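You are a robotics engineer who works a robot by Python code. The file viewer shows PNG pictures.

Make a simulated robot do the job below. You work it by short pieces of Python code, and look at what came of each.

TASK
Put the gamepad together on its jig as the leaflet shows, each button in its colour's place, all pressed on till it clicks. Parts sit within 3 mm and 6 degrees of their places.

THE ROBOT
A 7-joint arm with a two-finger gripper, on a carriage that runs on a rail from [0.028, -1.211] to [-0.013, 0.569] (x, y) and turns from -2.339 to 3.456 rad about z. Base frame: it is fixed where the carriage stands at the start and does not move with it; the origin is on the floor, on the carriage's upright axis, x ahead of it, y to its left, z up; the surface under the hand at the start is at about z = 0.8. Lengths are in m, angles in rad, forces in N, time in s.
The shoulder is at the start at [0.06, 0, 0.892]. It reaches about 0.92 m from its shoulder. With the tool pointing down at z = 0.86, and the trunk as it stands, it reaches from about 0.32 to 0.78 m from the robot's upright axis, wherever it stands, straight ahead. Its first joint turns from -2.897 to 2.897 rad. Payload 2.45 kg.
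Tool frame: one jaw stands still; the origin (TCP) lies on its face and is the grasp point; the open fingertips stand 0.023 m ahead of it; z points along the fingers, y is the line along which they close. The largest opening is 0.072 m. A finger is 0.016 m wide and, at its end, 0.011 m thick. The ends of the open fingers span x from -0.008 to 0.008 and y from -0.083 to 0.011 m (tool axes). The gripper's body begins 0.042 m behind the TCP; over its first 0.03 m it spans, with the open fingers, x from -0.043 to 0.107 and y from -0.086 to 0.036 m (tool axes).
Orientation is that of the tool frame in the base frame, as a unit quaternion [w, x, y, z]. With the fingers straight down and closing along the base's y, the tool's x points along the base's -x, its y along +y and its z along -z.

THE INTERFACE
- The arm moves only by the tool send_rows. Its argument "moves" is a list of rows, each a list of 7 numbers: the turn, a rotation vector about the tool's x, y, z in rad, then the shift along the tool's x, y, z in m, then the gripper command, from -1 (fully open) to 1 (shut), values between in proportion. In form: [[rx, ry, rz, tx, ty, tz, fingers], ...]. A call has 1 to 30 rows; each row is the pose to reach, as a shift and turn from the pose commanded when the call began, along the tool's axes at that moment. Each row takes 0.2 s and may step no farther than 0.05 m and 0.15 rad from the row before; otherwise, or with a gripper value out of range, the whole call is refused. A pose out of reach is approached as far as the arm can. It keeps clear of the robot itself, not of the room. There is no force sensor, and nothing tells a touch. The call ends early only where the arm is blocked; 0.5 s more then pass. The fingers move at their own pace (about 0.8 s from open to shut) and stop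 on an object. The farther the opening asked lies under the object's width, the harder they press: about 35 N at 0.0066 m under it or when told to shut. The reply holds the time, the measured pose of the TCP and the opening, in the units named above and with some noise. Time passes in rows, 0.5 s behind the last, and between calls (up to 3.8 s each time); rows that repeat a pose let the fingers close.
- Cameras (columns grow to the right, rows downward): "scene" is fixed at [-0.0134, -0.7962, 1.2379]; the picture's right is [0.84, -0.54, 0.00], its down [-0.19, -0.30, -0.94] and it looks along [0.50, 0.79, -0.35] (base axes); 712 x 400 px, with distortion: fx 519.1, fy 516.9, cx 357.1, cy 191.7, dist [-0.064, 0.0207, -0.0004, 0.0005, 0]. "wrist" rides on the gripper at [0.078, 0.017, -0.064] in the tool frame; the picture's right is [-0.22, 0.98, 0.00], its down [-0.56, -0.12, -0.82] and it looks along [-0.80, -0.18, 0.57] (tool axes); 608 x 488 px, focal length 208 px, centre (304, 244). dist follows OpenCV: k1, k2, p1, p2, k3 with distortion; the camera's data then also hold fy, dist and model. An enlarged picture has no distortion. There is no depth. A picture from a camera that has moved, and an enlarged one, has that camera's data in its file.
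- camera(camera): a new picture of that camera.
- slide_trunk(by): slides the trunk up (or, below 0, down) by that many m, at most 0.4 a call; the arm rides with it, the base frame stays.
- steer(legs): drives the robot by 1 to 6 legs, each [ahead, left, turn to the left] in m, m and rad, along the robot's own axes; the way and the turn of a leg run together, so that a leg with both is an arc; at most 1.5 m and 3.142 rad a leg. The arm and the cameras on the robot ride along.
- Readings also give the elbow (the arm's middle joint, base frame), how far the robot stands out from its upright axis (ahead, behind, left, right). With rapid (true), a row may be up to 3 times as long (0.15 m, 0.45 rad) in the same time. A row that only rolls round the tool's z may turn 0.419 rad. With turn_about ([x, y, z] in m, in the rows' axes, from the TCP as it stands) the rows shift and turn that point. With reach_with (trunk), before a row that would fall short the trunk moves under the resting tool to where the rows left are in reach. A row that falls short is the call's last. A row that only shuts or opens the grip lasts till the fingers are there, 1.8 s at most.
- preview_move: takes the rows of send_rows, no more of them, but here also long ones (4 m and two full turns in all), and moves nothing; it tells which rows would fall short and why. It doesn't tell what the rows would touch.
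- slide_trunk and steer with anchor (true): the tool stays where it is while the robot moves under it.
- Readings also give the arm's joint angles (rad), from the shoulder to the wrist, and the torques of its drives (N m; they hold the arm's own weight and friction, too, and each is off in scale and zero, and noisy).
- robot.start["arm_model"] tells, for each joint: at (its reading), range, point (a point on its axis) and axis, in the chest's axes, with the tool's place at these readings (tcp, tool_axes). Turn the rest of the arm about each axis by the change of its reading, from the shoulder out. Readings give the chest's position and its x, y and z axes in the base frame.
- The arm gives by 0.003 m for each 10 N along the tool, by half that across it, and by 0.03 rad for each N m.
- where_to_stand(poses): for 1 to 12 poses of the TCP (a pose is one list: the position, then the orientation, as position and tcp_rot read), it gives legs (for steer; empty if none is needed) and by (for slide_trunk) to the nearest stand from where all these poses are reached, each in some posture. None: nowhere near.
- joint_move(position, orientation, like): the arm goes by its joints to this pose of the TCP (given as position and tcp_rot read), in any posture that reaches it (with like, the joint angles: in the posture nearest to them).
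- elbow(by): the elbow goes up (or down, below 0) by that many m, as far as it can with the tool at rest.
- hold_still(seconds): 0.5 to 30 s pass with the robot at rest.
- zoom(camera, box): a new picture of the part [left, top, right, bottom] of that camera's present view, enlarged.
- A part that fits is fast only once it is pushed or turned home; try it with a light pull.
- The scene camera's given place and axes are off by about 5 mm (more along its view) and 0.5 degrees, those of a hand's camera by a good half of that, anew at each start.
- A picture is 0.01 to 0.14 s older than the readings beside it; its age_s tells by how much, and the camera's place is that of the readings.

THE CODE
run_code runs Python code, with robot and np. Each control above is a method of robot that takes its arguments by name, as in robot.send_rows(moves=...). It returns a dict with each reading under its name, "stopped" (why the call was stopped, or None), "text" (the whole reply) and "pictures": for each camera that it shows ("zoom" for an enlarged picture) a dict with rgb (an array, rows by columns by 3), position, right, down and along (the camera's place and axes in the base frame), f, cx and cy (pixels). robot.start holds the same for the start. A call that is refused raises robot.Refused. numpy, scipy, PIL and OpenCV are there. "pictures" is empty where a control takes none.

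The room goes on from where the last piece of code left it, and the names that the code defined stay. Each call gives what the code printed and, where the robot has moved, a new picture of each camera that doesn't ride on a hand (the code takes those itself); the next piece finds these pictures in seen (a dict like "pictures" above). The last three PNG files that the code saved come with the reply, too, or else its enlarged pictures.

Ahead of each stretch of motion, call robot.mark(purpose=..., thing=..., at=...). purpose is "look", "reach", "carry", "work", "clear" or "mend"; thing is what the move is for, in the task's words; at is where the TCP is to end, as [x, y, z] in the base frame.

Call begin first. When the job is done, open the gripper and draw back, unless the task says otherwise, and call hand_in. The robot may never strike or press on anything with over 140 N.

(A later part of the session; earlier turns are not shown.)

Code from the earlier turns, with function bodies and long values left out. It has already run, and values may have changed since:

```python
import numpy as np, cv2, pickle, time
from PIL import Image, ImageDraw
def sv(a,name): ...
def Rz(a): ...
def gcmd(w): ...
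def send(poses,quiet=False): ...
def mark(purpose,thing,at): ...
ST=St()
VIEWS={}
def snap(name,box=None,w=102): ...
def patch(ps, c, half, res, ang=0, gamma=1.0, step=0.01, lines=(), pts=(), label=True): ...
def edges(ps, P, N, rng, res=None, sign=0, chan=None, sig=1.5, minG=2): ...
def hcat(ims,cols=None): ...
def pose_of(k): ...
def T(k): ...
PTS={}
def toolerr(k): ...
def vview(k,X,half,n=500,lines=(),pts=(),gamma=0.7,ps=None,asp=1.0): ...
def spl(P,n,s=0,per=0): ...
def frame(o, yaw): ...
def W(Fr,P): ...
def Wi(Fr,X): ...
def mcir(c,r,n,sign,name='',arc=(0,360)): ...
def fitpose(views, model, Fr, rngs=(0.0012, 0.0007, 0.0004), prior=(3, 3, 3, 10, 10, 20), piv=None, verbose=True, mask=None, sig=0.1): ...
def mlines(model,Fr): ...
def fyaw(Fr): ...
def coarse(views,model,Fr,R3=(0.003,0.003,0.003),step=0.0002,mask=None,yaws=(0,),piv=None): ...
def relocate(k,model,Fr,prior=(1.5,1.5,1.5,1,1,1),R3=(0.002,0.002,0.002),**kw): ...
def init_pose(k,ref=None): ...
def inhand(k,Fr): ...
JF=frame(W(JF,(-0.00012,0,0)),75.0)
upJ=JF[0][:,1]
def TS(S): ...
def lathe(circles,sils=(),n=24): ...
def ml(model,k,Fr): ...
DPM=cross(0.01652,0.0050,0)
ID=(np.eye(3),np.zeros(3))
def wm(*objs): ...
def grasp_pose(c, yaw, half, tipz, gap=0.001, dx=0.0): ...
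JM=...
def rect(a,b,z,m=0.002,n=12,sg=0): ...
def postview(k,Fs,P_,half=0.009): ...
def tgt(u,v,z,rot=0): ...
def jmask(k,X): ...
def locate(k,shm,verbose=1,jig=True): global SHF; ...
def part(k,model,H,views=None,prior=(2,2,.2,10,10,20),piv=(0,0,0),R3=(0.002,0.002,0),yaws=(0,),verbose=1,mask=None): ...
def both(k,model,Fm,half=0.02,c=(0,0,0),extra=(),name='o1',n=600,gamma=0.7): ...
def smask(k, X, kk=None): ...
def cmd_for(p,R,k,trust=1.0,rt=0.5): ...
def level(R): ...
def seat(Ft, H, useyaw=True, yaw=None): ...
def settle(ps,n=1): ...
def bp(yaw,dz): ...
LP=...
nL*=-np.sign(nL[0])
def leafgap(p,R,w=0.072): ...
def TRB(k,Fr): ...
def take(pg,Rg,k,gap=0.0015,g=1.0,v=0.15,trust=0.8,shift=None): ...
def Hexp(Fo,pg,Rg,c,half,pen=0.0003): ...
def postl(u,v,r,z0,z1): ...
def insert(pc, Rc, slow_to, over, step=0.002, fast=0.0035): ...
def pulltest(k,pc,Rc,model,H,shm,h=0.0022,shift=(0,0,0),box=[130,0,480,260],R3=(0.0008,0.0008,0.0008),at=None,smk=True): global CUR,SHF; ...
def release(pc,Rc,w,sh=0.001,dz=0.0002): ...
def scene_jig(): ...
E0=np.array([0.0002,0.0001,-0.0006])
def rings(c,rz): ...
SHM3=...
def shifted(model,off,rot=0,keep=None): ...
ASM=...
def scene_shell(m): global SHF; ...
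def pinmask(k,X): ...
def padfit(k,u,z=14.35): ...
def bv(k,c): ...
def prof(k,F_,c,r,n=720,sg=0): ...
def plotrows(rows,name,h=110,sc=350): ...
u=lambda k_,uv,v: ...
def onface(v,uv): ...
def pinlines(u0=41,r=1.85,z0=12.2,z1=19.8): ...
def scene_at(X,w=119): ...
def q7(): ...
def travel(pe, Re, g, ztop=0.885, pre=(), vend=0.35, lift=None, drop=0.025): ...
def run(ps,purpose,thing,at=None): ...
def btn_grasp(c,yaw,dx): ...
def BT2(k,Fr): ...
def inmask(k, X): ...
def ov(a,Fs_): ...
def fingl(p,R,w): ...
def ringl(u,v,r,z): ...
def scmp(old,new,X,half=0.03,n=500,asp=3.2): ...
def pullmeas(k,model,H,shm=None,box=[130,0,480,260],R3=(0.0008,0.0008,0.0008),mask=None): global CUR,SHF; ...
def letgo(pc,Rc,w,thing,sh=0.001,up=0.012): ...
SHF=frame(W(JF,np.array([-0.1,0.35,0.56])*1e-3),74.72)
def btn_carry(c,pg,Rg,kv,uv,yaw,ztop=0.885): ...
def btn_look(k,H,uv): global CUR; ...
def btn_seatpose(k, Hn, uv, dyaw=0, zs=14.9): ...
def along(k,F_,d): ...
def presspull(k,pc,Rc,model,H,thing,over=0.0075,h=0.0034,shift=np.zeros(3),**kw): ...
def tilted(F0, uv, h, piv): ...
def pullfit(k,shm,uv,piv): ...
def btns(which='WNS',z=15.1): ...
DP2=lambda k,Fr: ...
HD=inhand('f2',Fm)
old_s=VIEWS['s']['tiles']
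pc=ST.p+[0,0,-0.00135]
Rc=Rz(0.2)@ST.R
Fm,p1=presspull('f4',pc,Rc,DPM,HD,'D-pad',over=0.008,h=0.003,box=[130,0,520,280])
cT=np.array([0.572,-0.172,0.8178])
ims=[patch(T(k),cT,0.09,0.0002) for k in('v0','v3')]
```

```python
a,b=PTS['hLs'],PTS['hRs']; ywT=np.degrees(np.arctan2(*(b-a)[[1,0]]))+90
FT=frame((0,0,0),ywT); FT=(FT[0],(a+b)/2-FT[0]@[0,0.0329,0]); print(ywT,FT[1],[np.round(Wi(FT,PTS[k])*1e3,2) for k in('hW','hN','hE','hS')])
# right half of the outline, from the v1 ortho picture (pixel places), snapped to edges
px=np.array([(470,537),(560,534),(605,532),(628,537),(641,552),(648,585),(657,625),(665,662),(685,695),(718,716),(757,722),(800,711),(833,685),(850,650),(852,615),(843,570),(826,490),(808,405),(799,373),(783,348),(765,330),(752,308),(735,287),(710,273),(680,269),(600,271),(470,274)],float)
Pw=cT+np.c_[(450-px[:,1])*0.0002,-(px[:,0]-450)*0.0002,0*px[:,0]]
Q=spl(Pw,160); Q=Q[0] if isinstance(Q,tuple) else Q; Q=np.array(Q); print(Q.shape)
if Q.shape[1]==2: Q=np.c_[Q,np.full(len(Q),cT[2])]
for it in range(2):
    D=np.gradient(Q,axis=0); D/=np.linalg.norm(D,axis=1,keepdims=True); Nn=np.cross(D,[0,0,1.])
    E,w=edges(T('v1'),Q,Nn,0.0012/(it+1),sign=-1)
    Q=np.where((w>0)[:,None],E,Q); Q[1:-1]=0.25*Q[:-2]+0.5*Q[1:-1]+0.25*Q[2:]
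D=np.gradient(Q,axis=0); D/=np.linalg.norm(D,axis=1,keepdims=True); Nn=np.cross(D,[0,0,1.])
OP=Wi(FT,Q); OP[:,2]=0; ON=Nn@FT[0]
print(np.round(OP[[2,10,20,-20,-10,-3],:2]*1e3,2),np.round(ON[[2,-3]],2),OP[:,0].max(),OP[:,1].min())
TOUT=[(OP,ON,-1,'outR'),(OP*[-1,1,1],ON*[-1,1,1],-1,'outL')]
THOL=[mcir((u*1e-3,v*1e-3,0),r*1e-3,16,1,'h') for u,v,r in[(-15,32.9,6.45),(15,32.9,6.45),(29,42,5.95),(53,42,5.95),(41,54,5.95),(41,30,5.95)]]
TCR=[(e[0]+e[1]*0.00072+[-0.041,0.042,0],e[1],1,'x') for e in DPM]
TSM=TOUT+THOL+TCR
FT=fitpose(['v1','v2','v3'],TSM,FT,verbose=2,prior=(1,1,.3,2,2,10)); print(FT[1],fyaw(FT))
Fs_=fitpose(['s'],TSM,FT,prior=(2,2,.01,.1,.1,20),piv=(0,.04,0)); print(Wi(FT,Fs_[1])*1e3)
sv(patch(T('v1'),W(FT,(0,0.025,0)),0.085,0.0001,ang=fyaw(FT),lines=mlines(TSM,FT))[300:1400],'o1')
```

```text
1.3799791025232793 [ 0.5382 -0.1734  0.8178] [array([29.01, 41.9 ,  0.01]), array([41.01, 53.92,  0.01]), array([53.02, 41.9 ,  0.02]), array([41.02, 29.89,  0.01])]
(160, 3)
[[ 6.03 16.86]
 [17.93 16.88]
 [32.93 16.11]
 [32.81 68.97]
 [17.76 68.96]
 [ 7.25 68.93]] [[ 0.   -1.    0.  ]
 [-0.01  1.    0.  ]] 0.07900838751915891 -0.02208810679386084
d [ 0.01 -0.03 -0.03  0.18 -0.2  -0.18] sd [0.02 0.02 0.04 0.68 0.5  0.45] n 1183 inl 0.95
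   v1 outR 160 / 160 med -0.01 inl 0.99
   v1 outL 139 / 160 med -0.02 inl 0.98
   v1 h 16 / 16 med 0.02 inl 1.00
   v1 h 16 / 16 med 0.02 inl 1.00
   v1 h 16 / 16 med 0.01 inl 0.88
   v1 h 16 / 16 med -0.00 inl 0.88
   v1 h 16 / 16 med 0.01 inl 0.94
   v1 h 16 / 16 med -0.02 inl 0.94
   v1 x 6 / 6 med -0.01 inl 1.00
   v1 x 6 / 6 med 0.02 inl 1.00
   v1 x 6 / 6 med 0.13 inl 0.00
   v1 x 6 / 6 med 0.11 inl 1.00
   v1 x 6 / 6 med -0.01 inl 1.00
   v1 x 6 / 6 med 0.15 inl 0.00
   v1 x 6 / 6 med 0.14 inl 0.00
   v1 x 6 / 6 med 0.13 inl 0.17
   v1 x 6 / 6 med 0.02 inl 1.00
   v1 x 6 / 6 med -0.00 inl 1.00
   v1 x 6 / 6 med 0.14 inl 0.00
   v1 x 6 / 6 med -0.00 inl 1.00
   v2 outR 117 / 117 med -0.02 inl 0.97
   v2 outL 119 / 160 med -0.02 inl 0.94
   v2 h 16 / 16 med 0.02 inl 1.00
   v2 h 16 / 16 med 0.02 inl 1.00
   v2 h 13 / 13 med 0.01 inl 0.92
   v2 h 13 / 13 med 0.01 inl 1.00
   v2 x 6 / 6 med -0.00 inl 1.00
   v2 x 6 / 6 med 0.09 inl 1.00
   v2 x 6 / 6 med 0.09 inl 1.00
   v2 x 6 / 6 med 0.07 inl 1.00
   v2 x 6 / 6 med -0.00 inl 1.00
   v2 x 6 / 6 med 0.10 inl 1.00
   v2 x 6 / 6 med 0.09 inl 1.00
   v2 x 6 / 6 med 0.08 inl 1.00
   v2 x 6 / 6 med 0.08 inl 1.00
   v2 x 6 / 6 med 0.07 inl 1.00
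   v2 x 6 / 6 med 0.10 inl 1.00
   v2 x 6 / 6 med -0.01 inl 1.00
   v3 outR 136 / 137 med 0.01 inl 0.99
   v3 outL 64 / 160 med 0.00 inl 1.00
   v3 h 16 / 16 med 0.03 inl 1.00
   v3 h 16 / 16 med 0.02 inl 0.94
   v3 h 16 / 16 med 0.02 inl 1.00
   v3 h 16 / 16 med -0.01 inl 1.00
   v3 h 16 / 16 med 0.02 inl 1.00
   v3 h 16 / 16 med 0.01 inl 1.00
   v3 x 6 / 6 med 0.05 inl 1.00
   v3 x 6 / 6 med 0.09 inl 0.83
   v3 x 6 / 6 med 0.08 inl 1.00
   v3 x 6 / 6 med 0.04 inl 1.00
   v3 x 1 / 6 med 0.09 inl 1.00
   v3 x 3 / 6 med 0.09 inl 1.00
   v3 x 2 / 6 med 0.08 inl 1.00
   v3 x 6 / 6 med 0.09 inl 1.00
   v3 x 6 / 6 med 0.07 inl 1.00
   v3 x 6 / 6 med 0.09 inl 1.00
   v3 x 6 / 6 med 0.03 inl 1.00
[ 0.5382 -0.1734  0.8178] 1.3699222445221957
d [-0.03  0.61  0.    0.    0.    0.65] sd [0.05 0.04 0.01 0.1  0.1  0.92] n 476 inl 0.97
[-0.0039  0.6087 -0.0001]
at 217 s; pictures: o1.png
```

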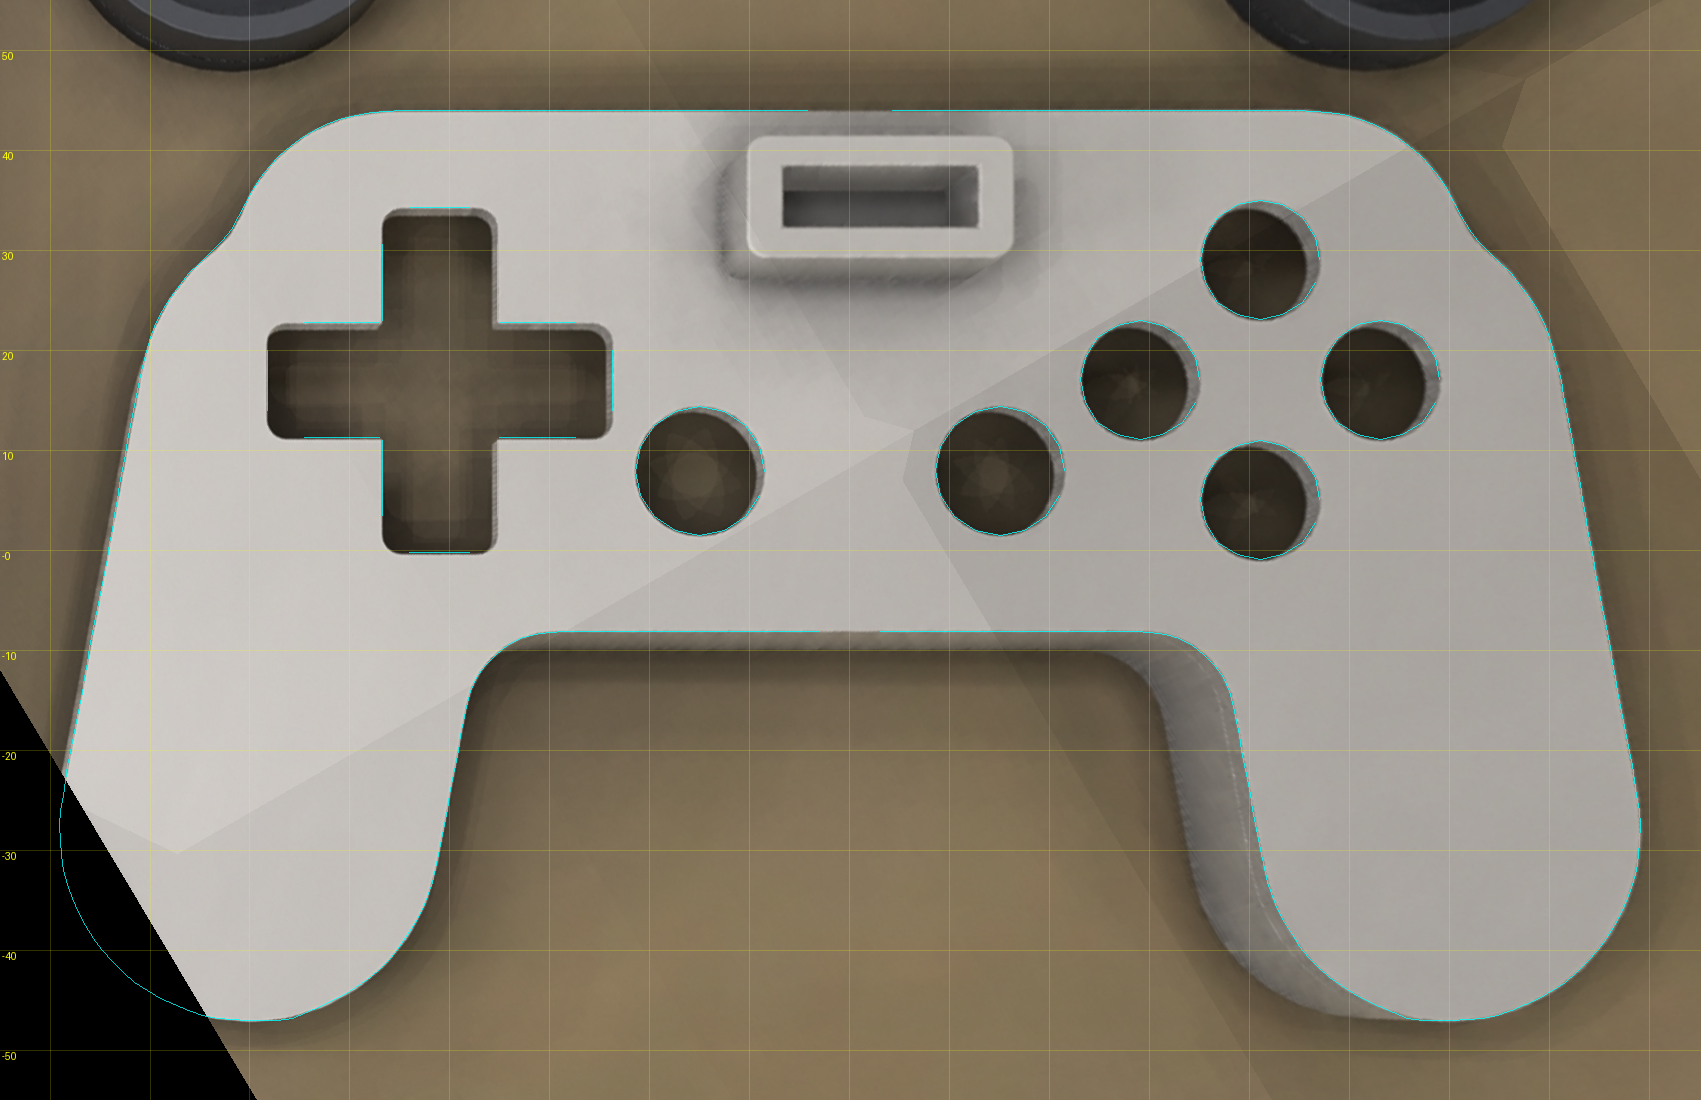

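```python
letgo(p1+[0,0,-0.0003]+0.0002*upJ,Rc,0.039,'D-pad')
cB=W(FT,(0,0.0429,0))
pg,Rg=grasp_pose(cB,fyaw(FT)-90,0.02605,0.8178-0.0095,gap=0.0022)
ps=travel(pg-E0+[0,0,0.017],Rg,gcmd(0.060),ztop=0.885); print(min(leafgap(p,R,0.06) for p,R,g in ps))
run(ps,'reach','top shell',pg); print(q7())
snap('g1',[100,0,560,320]); init_pose('g1'); print(toolerr('g1'))
relocate('g1',wm((TSM,FT)),ID,prior=(1,1,.7,.6,.6,1),R3=(0.002,0.002,0.001)); print(toolerr('g1'))
scene_shell(ASM)
sv(vview('g1',cB,0.06,900,ml(TSM,'g1',FT),gamma=0.9,asp=1.5)[0],'o1')
sv(vview('s',tgt(0,35,15)[1],0.03,560,sum([ml(m_,'s',f) for m_,f in btns('WNSE')],[])+ml(DPM,'s',tgt(-41,42,26.45)),asp=3.1)[0],'o2')
```

```text
-0.012376596416394194
t 222.1 rows 18 cmd [ 0.6086 -0.1718  0.8489] err mm [ 0.5 -2.2 -0.4] mrad [1.4 1.4 1.5] w 0.0601 tq [-0.18, -27.97, -0.1, -5.88, 0.09, 0.12, 0.03]
[ 0.31  0.69  0.01  1.48 -0.32  1.14  0.93]
g1 cam in cmd tool: [ 76.62  18.9  -64.4 ] rot [ 3.43  1.88 -2.24] age 0.1
(array([ 1.7583, -1.4704,  0.2348]), array([1.7955, 3.4783, 2.2442]))
coarse score 0.81 [ 1.2 -1.2  0.4] 0
d [-0.02 -0.06 -0.06 -0.22  0.05 -0.26] sd [0.08 0.08 0.11 0.53 0.56 0.64] n 390 inl 0.95
(array([ 0.6003, -0.1957, -0.1224]), array([2.0139, 3.4236, 2.5038]))
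coarse score 0.76 [0.2 0.  0. ] 0.5
shell [ 0.2054 -0.1524  0.5668] 75.1430658598481
at 222 s; pictures: scene, o1.png, o2.png
```

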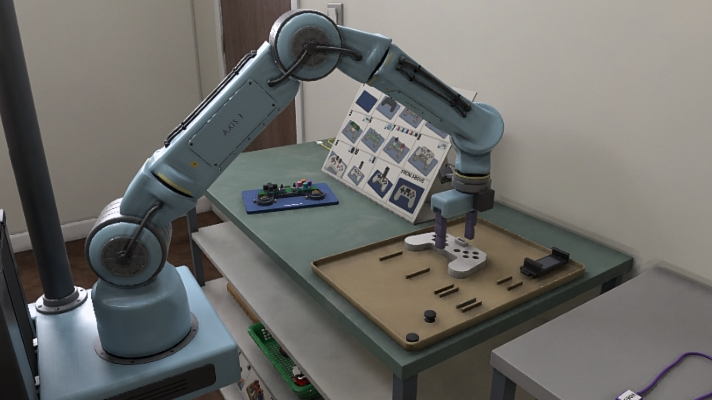

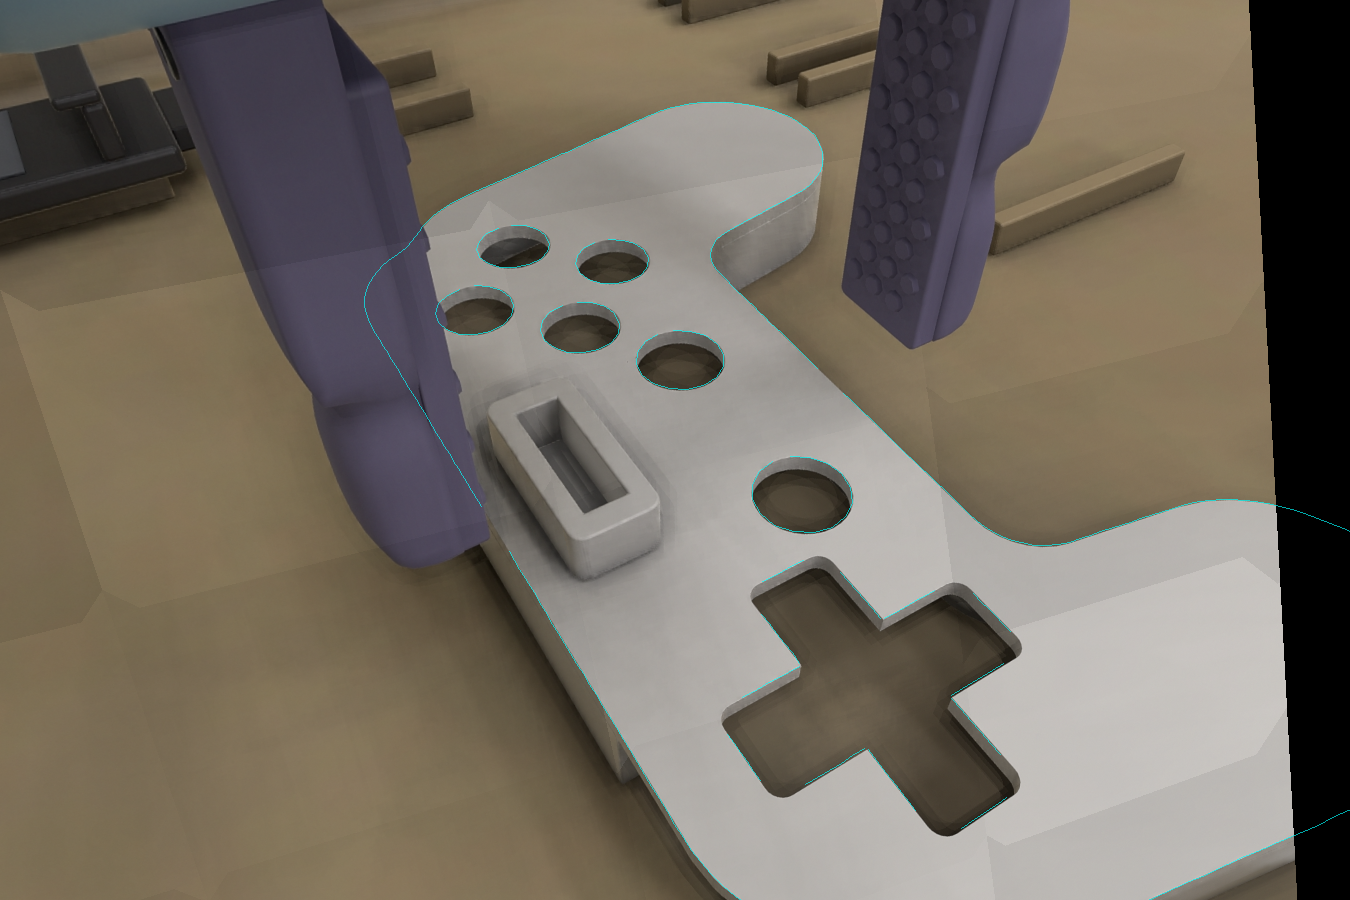

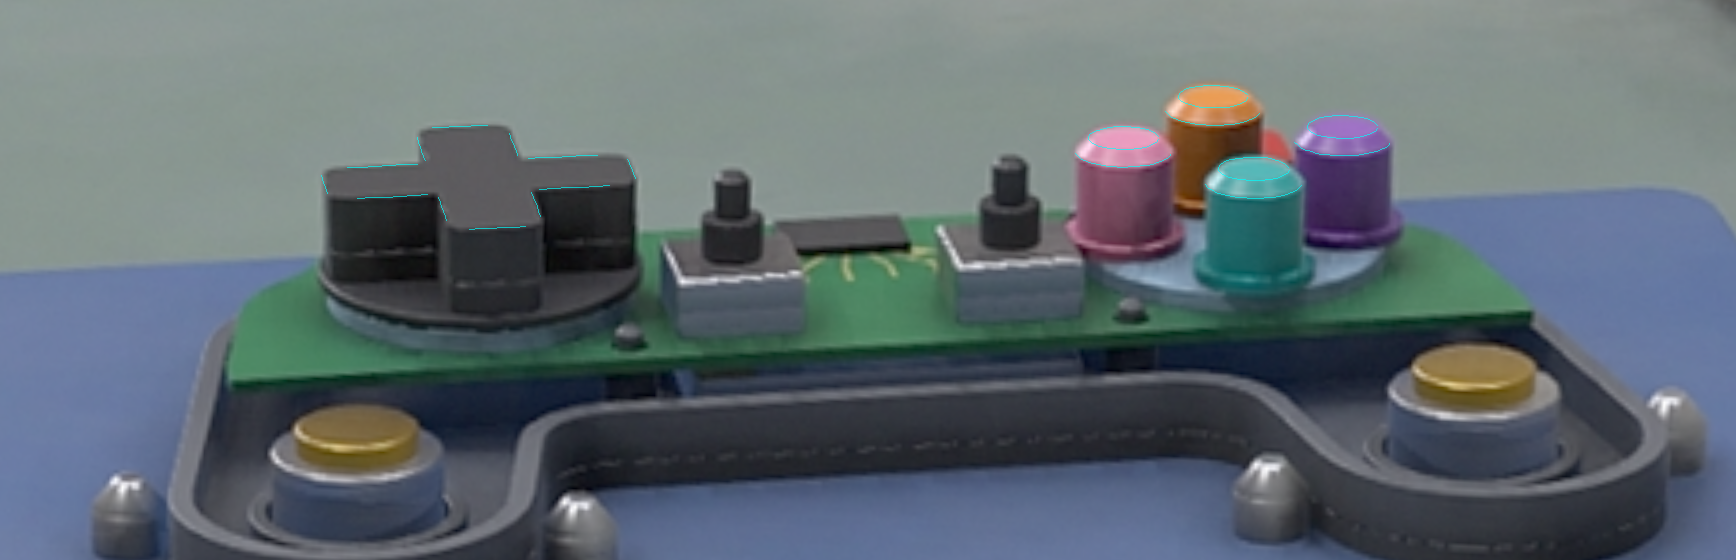

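```python
print(LP,nL)
print([(round(leafgap(p,R,0.06),3),np.round(p,3).tolist()) for p,R,g in ps][8:])
a=robot.start['pictures']['scene']['rgb'].astype(float).mean(-1); b=robot.camera(camera='scene')['pictures']['scene']['rgb'].astype(float).mean(-1)
sv(np.array(Image.fromarray(np.stack([a,b,b],-1)[60:260,300:520].astype(np.uint8)).resize((1100,1000),Image.LANCZOS)),'o1')
```

```text
[[ 0.645  -0.0176  0.886 ]
 [ 0.602  -0.017   0.8115]
 [ 0.6044  0.0828  0.8105]] [-0.8657  0.0255  0.4999]
[(np.float64(0.073), [0.532, 0.009, 0.885]), (np.float64(0.059), [0.549, -0.029, 0.885]), (np.float64(0.045), [0.565, -0.067, 0.885]), (np.float64(0.031), [0.581, -0.106, 0.885]), (np.float64(0.017), [0.595, -0.14, 0.885]), (np.float64(0.008), [0.605, -0.163, 0.883]), (np.float64(-0.001), [0.608, -0.171, 0.872]), (np.float64(-0.008), [0.609, -0.172, 0.857]), (np.float64(-0.012), [0.609, -0.172, 0.849]), (np.float64(-0.012), [0.609, -0.172, 0.849])]
at 222 s; pictures: o1.png
```

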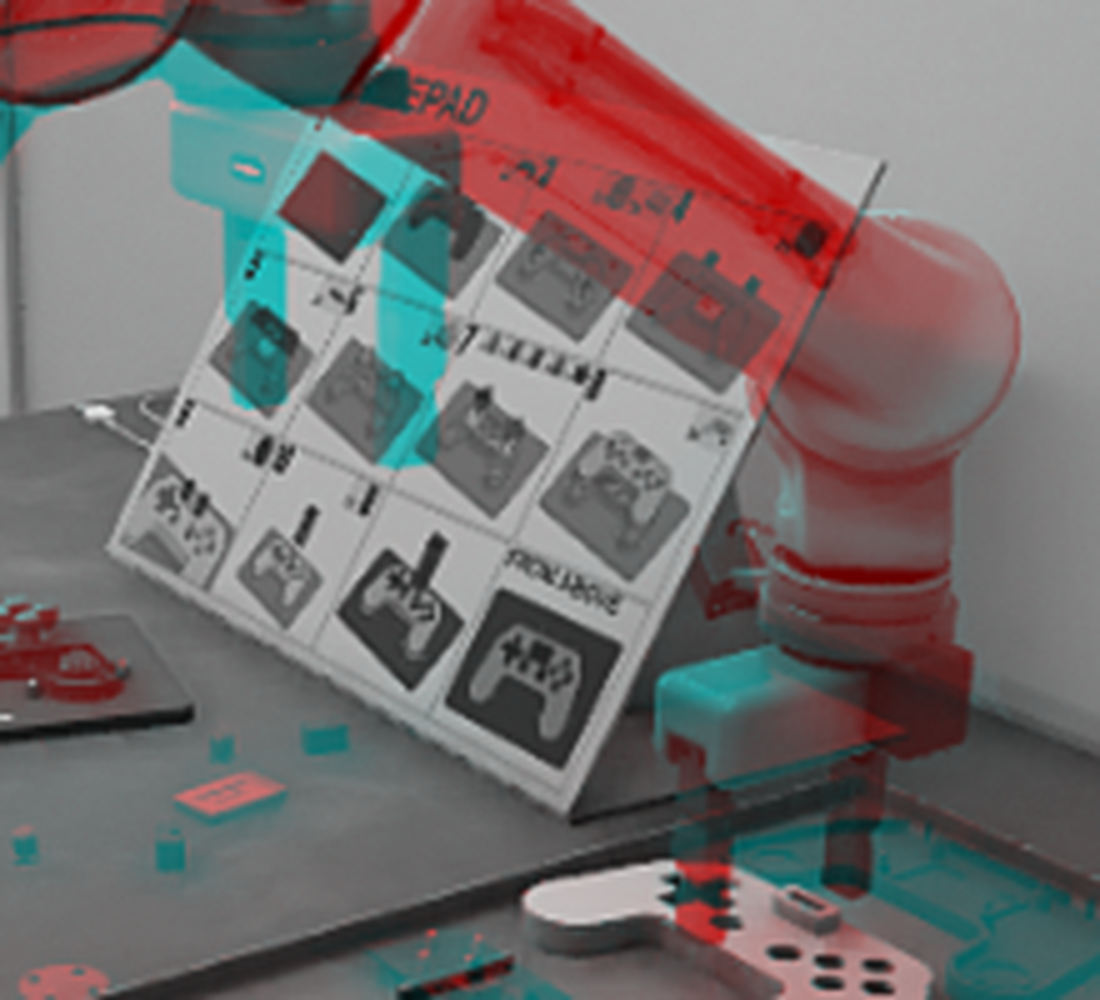

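```python
mark('reach','top shell',pg); take(pg,Rg,'g1',gap=0.0022,shift=0.0016)
print(ST.last['grip_width']); assert 0.048<ST.last['grip_width']<0.054
HT=Hexp(FT,pg,Rg,cB,0.02605,pen=0.0003); print(HT[1]*1e3)
pc,Rc=seat(tgt(0,0,32.5),HT); pc=pc-E0; print(np.degrees(np.arctan2(Rc[1,1],Rc[0,1]))-90)
ps=travel(pc,Rc,1.0,ztop=0.905,vend=0.3,drop=0.022)
gaps=[]
for p,R,g in ps:
    X=np.vstack([W((R@HT[0],p+R@HT[1]),np.vstack([OP,OP*[-1,1,1]])+[0,0,-0.0143]),p+np.array([(x,y,-.042) for x in(-.043,.107) for y in(-.086,.036)])@R.T]); X=X[X[:,1]>-0.045]
    if len(X): gaps.append(((X-LP[1])@nL).min())
print(min(gaps)); assert min(gaps)>0.015
run(ps+[ps[-1]],'carry','top shell'); print(q7())
snap('g2',[60,0,580,300]); CUR='g2'; init_pose('g2'); scene_jig()
relocate('g2',wm((JM,JF)),ID,mask=jmask,R3=(0.002,0.002,0.002),prior=(1,1,1,.8,.8,.8)); print(toolerr('g2'))
Fm=part('g2',TSM,HT,views=['g2','s'],prior=(2,2,1,20,20,20),piv=(0,.043,0),R3=(0.002,0.002,0.0015),mask=inmask)
sv(vview('g2',tgt(-10,35,24)[1],0.06,900,ml(TSM,'g2',Fm)+ml(JM,'g2',JF),gamma=0.8,asp=1.6)[0],'o1')
sv(vview('s',tgt(0,30,20)[1],0.032,600,ml(TSM,'s',Fm)+ml(SHM3,'s',SHF),asp=3.1)[0],'o2')
```

```text
t 224.0 rows 5 cmd [ 0.6067 -0.1716  0.8315] err mm [ 1.  -0.9  1.4] mrad [0.  0.  1.2] w 0.0509 tq [-0.35, -27.74, -0.33, -6.0, -0.04, 0.11, 0.02]
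0.0509
[  0.     -68.65    13.4868]
-14.856932105212167
0.0566283738005448
t 228.5 rows 21 cmd [0.4539 0.291  0.8546] err mm [ 0.4 -1.8  0.5] mrad [0.  0.  0.7] w 0.0509 tq [-0.21, -21.96, 1.75, -5.52, -0.01, 0.07, 0.02]
[-0.35  0.52  0.4   1.83 -0.52  0.98  0.87]
g2 cam in cmd tool: [ 77.03  17.63 -65.69] rot [ 1.38 -0.33 -0.73] age 0.089
coarse score 0.43 [ 0.2 -0.6  1. ] 0
d [ 0.01  0.16  0.09 -0.04 -0.03  0.05] sd [0.32 0.14 0.15 0.77 0.76 0.65] n 89 inl 0.83
(array([1.0817, 0.5722, 0.5609]), array([-1.3782,  0.0632,  0.6812]))
coarse score 0.79 [ 0.4  0.4 -0.3] 0
d [-0.21 -0.01  0.11  1.96 -2.52 -0.19] sd [0.04 0.04 0.02 0.7  0.44 0.84] n 789 inl 0.84
part in shell [ 0.96    1.0518 33.4775] yaw 0.03 tilt [-3.  -0.8] in hand [ -0.1783 -68.2624  13.7622] was [  0.     -68.65    13.4868] tip [ 0.7379 69.3014 24.1472]
at 229 s; pictures: scene, o1.png, o2.png
```

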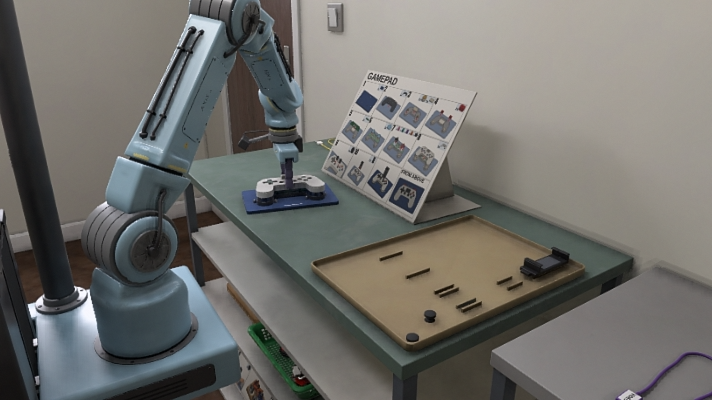

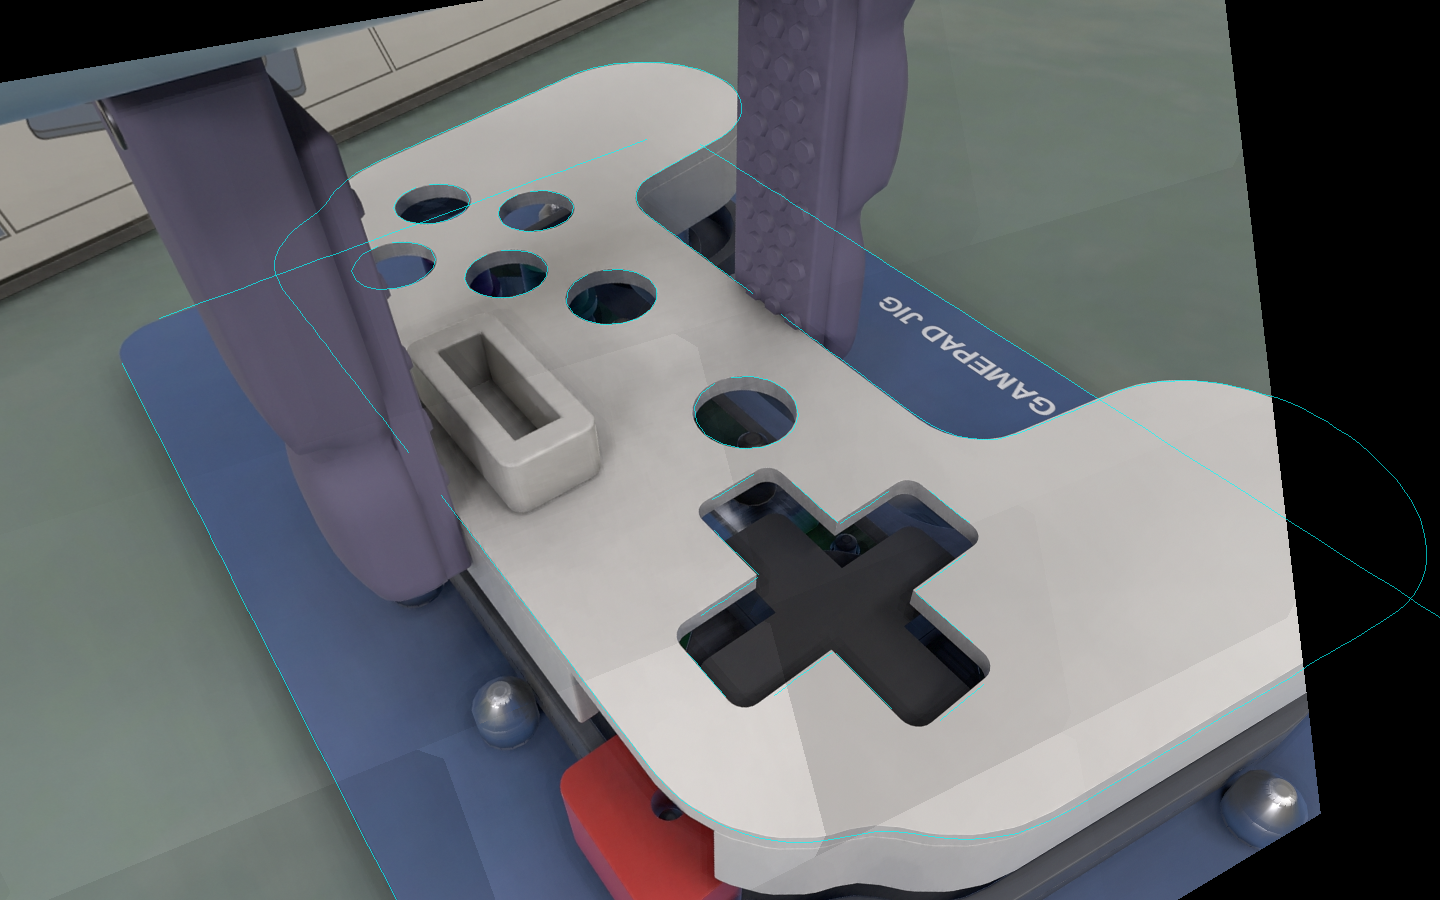

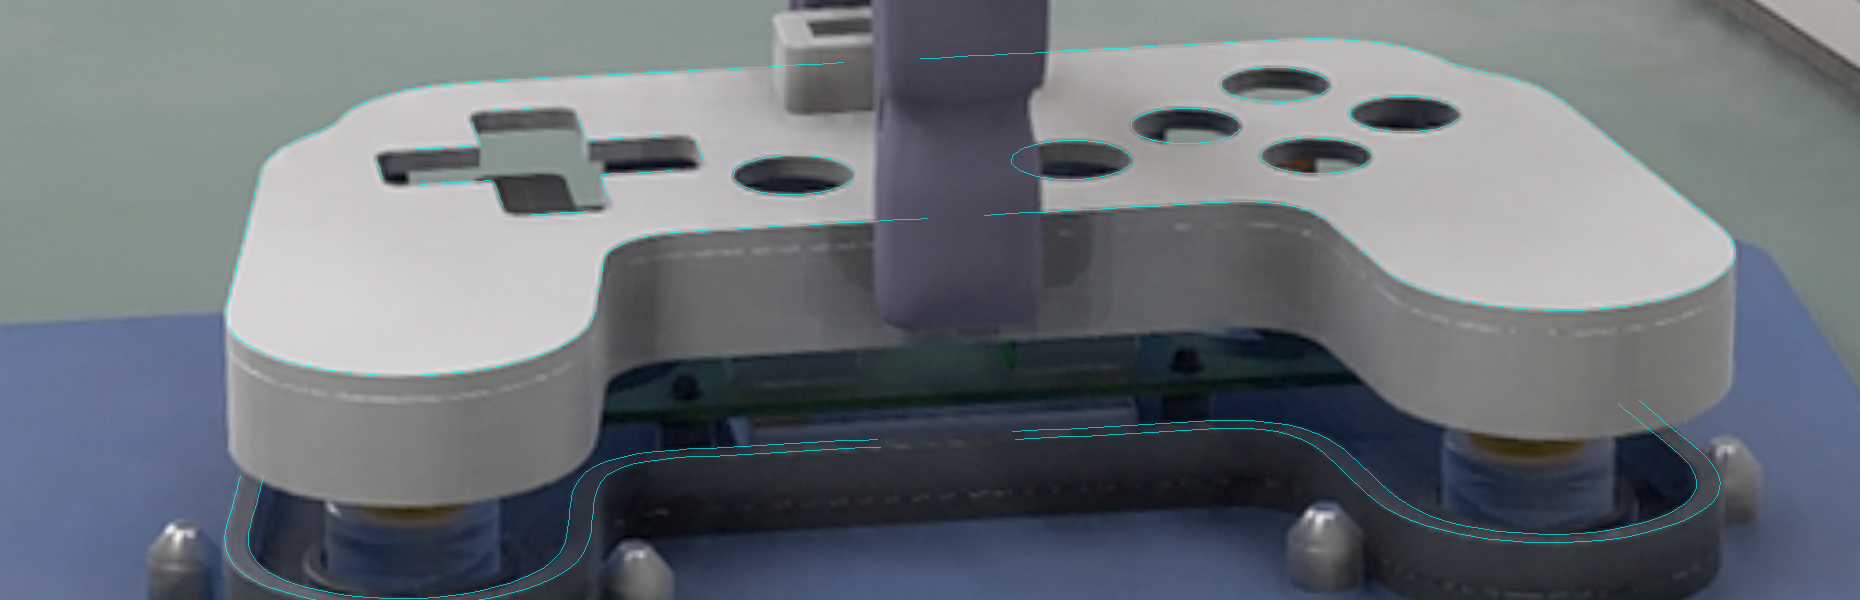

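```python
print([e[3] for e in (ASM('g2',SHF) if callable(ASM) else ASM)])
def covered(k,X,Ft):
    # True where the sight line to X passes through the top shell (holes count as open)
    c=Wi(Ft,pose_of(k)[1]); Y=Wi(Ft,X); out=np.zeros(len(X),bool)
    poly=(np.vstack([OP,(OP*[-1,1,1])[::-1]])[:,:2]*1e3).astype(np.float32)
    import cv2
    for z in(0,-0.0024,-0.007,-0.0143):
        t=(z-c[2])/(Y[:,2]-c[2]); Q=(c+(Y-c)*t[:,None])[:,:2]*1e3
        ins=np.array([cv2.pointPolygonTest(poly,(float(q[0]),float(q[1])),True)>-0.8 for q in Q])&(t<1)
        out|=ins
    return out
def undermask(k,X): return smask(k,X)&~covered(k,X,Fm)
F2=fitpose(['g2','s'],ASM,SHF,rngs=(0.0008,0.0005,0.0004),prior=(2,2,.02,.1,.1,10),piv=(0,.018,.005),mask=undermask,verbose=2); print(Wi(JF,F2[1])*1e3,fyaw(F2),Wi(F2,Fm[1])*1e3)
L=ml(DPM,'g2',(F2[0],W(F2,(-0.041,0.042,0.02645))))+ml(ASM,'g2',F2)
sv(vview('g2',tgt(-42,48,22)[1],0.035,1000,L,gamma=0.5,asp=1.4)[0],'o1')
```

```text
['win', 'wout', 'winR', 'woutR', 'side', 'sideR', 'top', 'bot', 'T', 'R', 'B', 'L', 'T', 'R', 'B', 'L']
d [ 0.06  0.1  -0.    0.   -0.   -2.14] sd [0.06 0.08 0.02 0.1  0.1  1.57] n 302 inl 0.67
   g2 wout 8 / 14 med -0.02 inl 0.25
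   g2 winR 2 / 3 med -0.23 inl 0.00
   g2 woutR 1 / 1 med -0.15 inl 0.00
   g2 T 14 / 14 med 0.03 inl 1.00
   g2 R 1 / 3 med 0.27 inl 0.00
   g2 L 5 / 5 med -0.01 inl 0.40
   s win 64 / 69 med 0.03 inl 0.72
   s wout 69 / 71 med 0.10 inl 0.46
   s winR 59 / 65 med -0.02 inl 0.80
   s woutR 56 / 65 med 0.08 inl 0.64
   s bot 23 / 23 med -0.03 inl 1.00
[ 0.222  -0.0474  0.5635] 75.02064953710448 [ 0.9412  0.9489 33.4808]
at 229 s; pictures: o1.png
```

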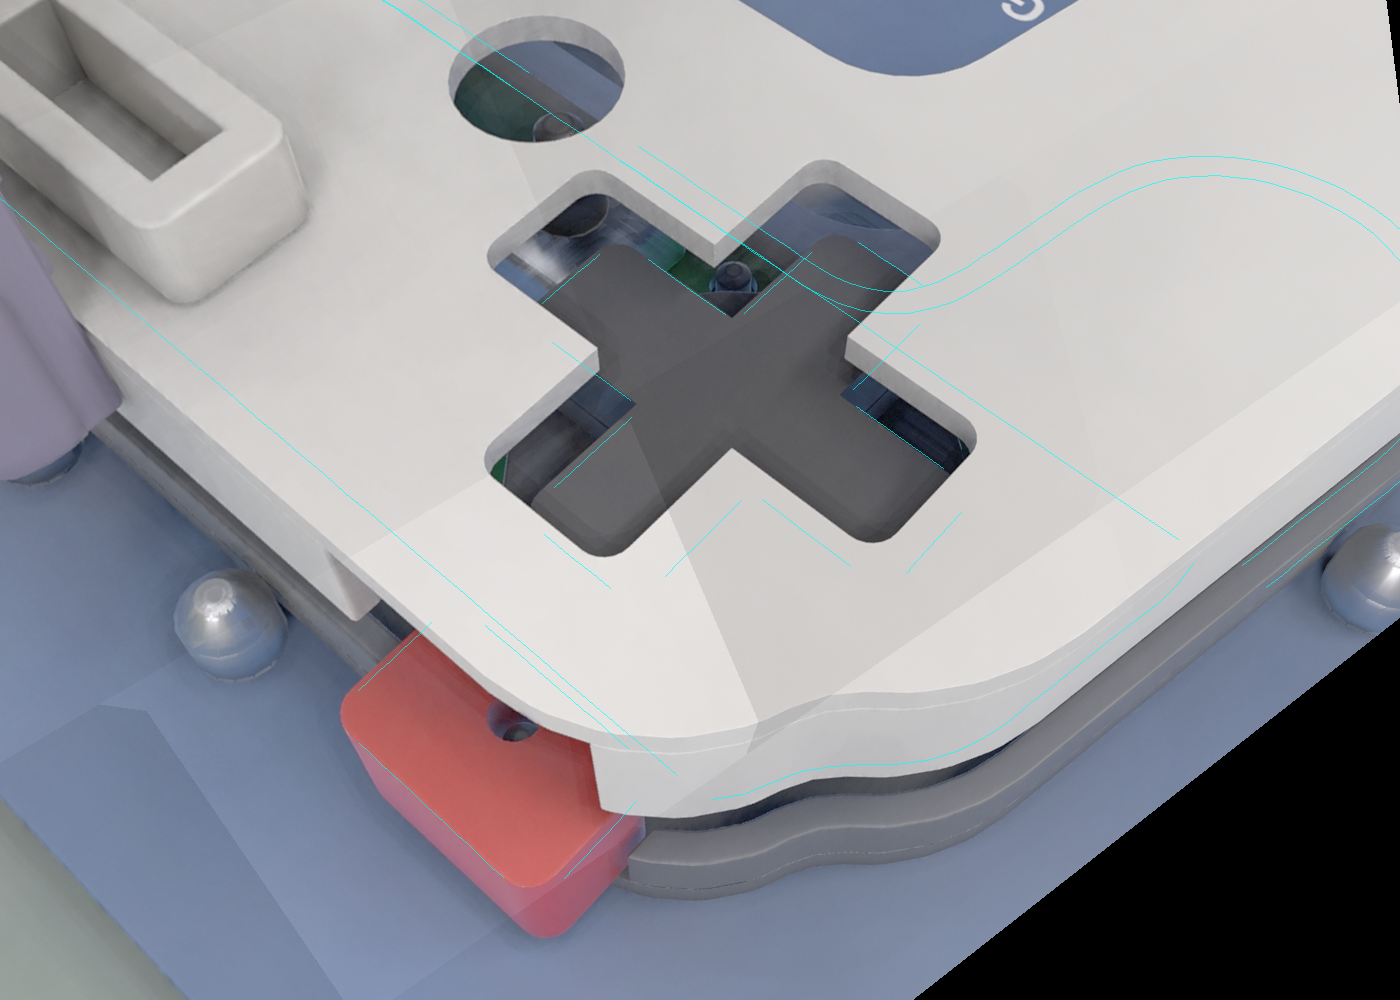

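```python
SHF=F2; HT=inhand('g2',Fm)
pc,Rc=btn_seatpose('g2',HT,(0.05,0.0),fyaw(SHF)-fyaw(Fm),zs=22.7)
mark('carry','top shell',pc)
send([(pc+[0,0,z],Rc,1.0) for z in (0.009,0.0074,0.006,0.0046,0.0032,0.002,0.002)])
def toplook(k,H):
    global CUR,SHF,Fm
    snap(k,[60,0,580,300]); CUR=k; init_pose(k); scene_jig()
    relocate(k,wm((JM,JF)),ID,mask=jmask,R3=(0.002,0.002,0.002),prior=(1,1,1,.8,.8,.8),verbose=0); print(toolerr(k))
    Fm=part(k,TSM,H,views=[k,'s'],prior=(2,2,1,20,20,20),piv=(0,.043,0),R3=(0.001,0.001,0.0015),mask=inmask)
    sv(vview(k,tgt(-10,35,20)[1],0.06,900,ml(TSM,k,Fm),gamma=0.8,asp=1.6)[0],'o1')
    sv(vview('s',tgt(0,30,15)[1],0.032,600,ml(SHM3,'s',SHF),asp=3.1)[0],'o2')
toplook('g3',HT)
```

```text
t 230.0 rows 7 cmd [0.453  0.2903 0.8458] err mm [0.1 0.  1.1] mrad [0.  0.  3.3] w 0.0509 tq [0.45, -22.13, 1.62, -5.3, -0.07, 0.38, -0.03]
g3 cam in cmd tool: [ 78.41  17.1  -64.57] rot [-1.   -0.88 -2.64] age 0.091
coarse score 0.48 [-0.4  0.6  0. ] 0
(array([ 0.5389, -0.3785,  0.5326]), array([ 0.7267, -1.1598,  2.6538]))
coarse score 0.80 [ 0.4  0.  -0.1] 0
d [-0.21 -0.04 -0.   -1.37  0.74 -0.23] sd [0.04 0.04 0.03 0.71 0.45 0.85] n 759 inl 0.82
part in shell [ 0.0947 -1.0637 24.4685] yaw 0.10 tilt [-2.9 -1.8] in hand [ -0.358  -68.3007  13.8054] was [ -0.1783 -68.2624  13.7622] tip [-0.4022 67.2451 15.3412]
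at 230 s; pictures: scene, o1.png, o2.png
```

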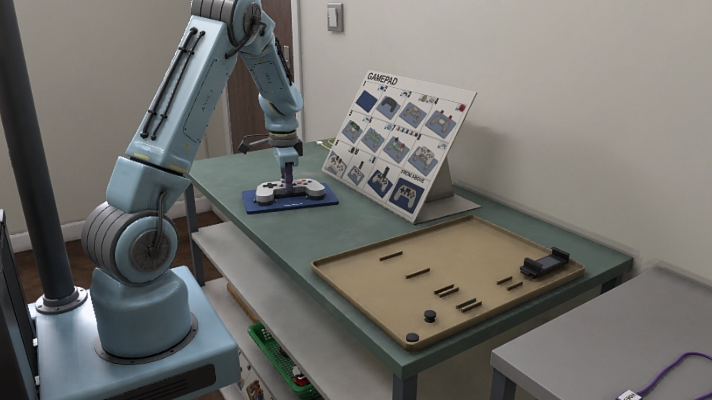

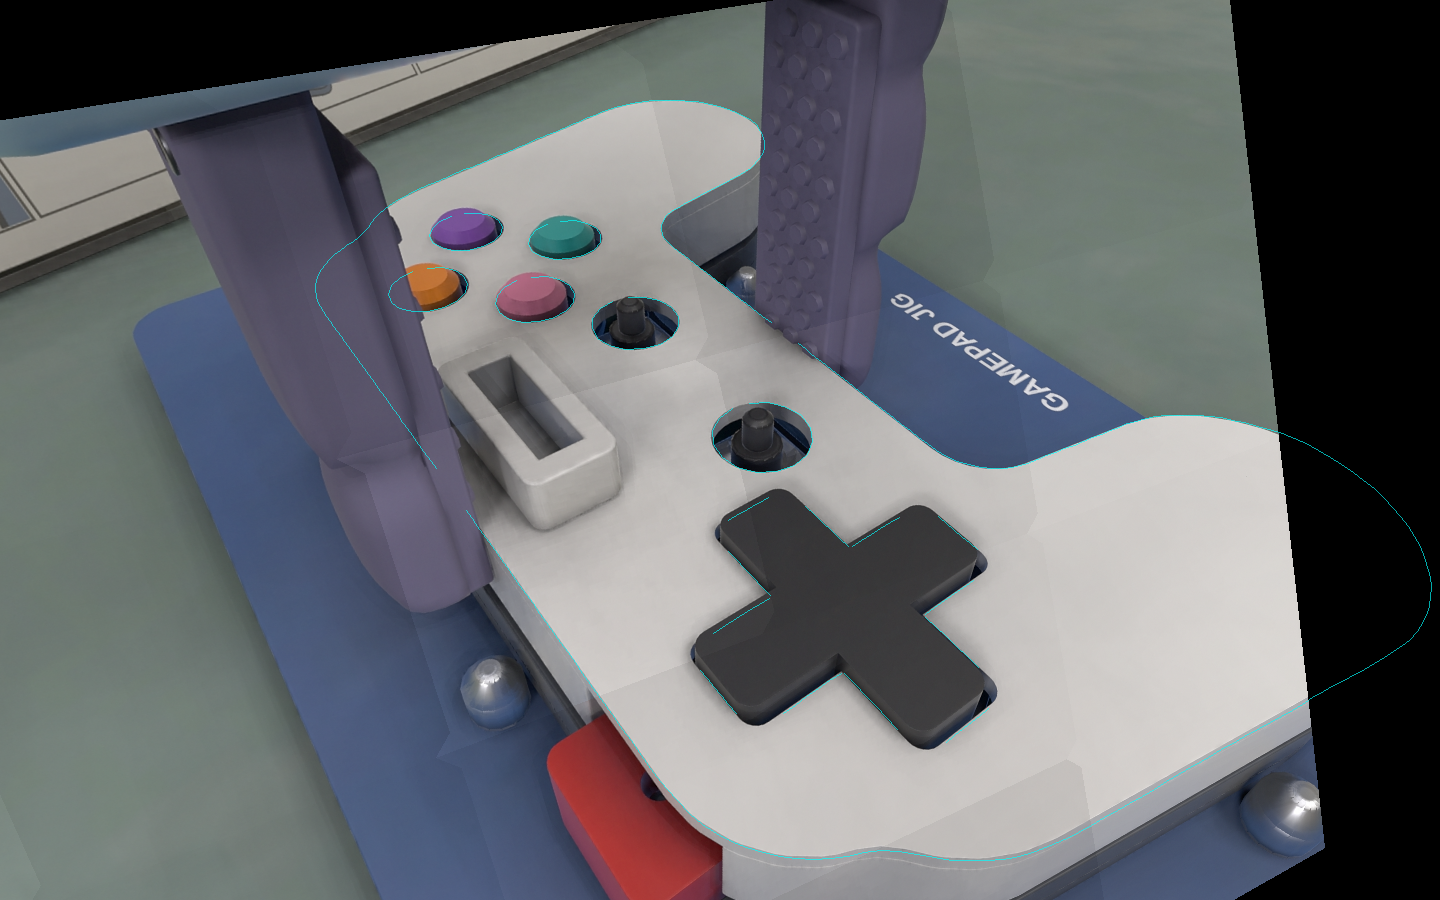

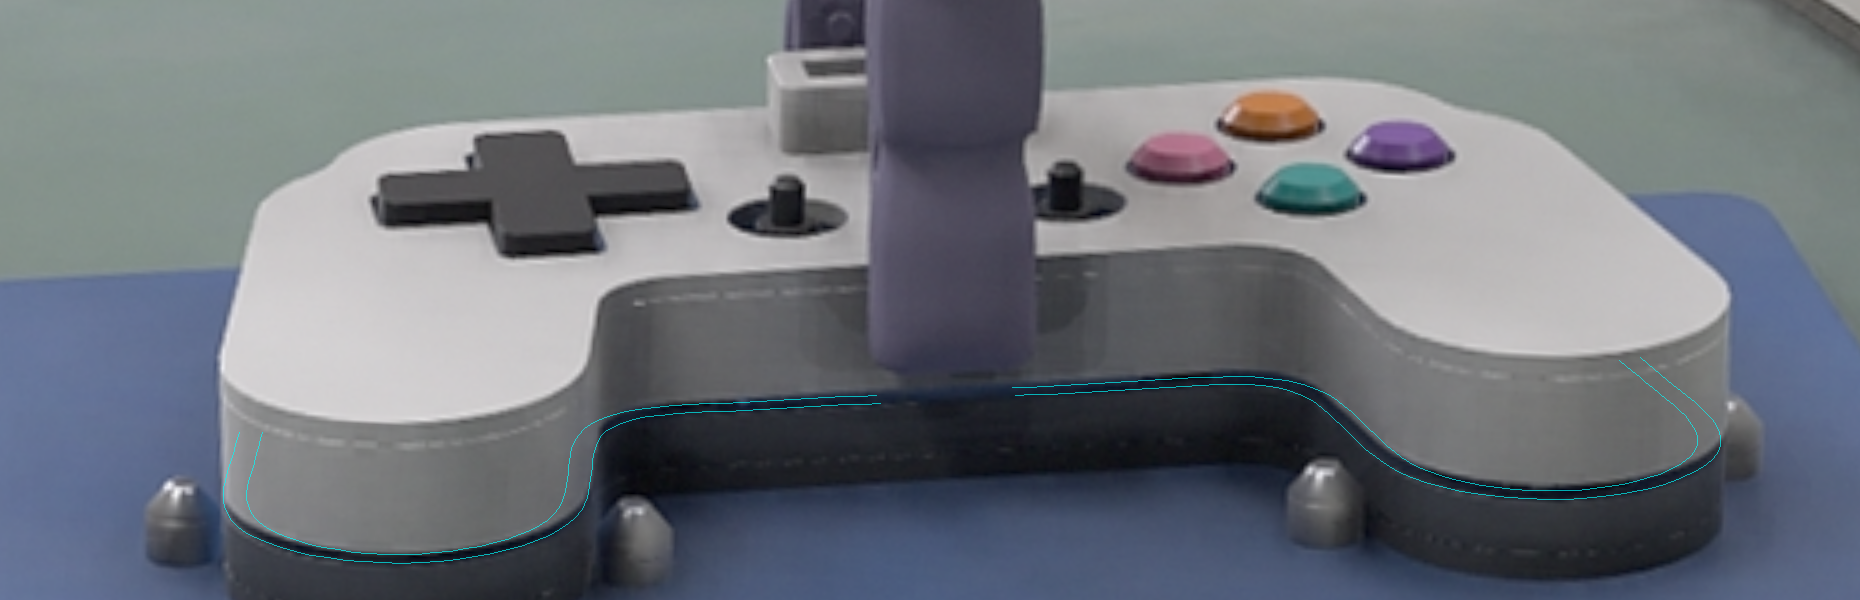

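```python
BT1=lathe([(3.8,12,'all',0)])
def CTRL(k,Fr):
    out=[(e[0]+[-0.04105,0.04195,0.02648],e[1],e[2],'dp') for e in DPM]
    for u,v in((29,42),(41,54),(41,30),(53,42)): out+=[mcir(((u-0.05)*1e-3,(v-0.08)*1e-3,0.02708),0.0038,20,0,'b')]
    return out
F2=fitpose(['g3','s'],CTRL,coarse(['g3','s'],CTRL,SHF,(0.001,0.001,0)),rngs=(0.0005,0.0004,0.0003),prior=(2,2,.05,.5,.5,10),piv=(0,.042,.027),mask=inmask)
print(Wi(JF,F2[1])*1e3,fyaw(F2),'top rel',Wi(F2,W(Fm,(0,0.042,0)))*1e3,fyaw(Fm)-fyaw(F2))
Fw=fitpose(['g3'],TSM,Fm,rngs=(0.0005,0.0004),prior=(2,2,1,20,20,20),piv=(0,.043,0),mask=inmask); print('wrist only',Wi(F2,W(Fw,(0,0.042,0)))*1e3,fyaw(Fw)-fyaw(F2))
sv(vview('g3',tgt(-5,42,25)[1],0.042,900,ml(CTRL,'g3',F2)+ml(THOL+TCR,'g3',Fm),gamma=0.7,asp=1.3)[0],'o1')
```

```text
coarse score 0.83 [ 0.2 -0.4  0. ] 0
d [-0.06 -0.05  0.02 -0.   -0.06  0.75] sd [0.05 0.05 0.03 0.49 0.42 1.09] n 286 inl 0.84
[ 0.3977 -0.4948  0.5867] 75.06333805640104 top rel [-0.1217 41.3837 24.5194] 0.056889658030556234
d [ 0.47 -0.18 -0.33 -0.58 -1.   -1.58] sd [0.07 0.06 0.1  1.42 0.99 1.03] n 347 inl 0.90
wrist only [ 0.3485 41.2062 24.188 ] -0.03388701405334871
at 230 s; pictures: o1.png
```

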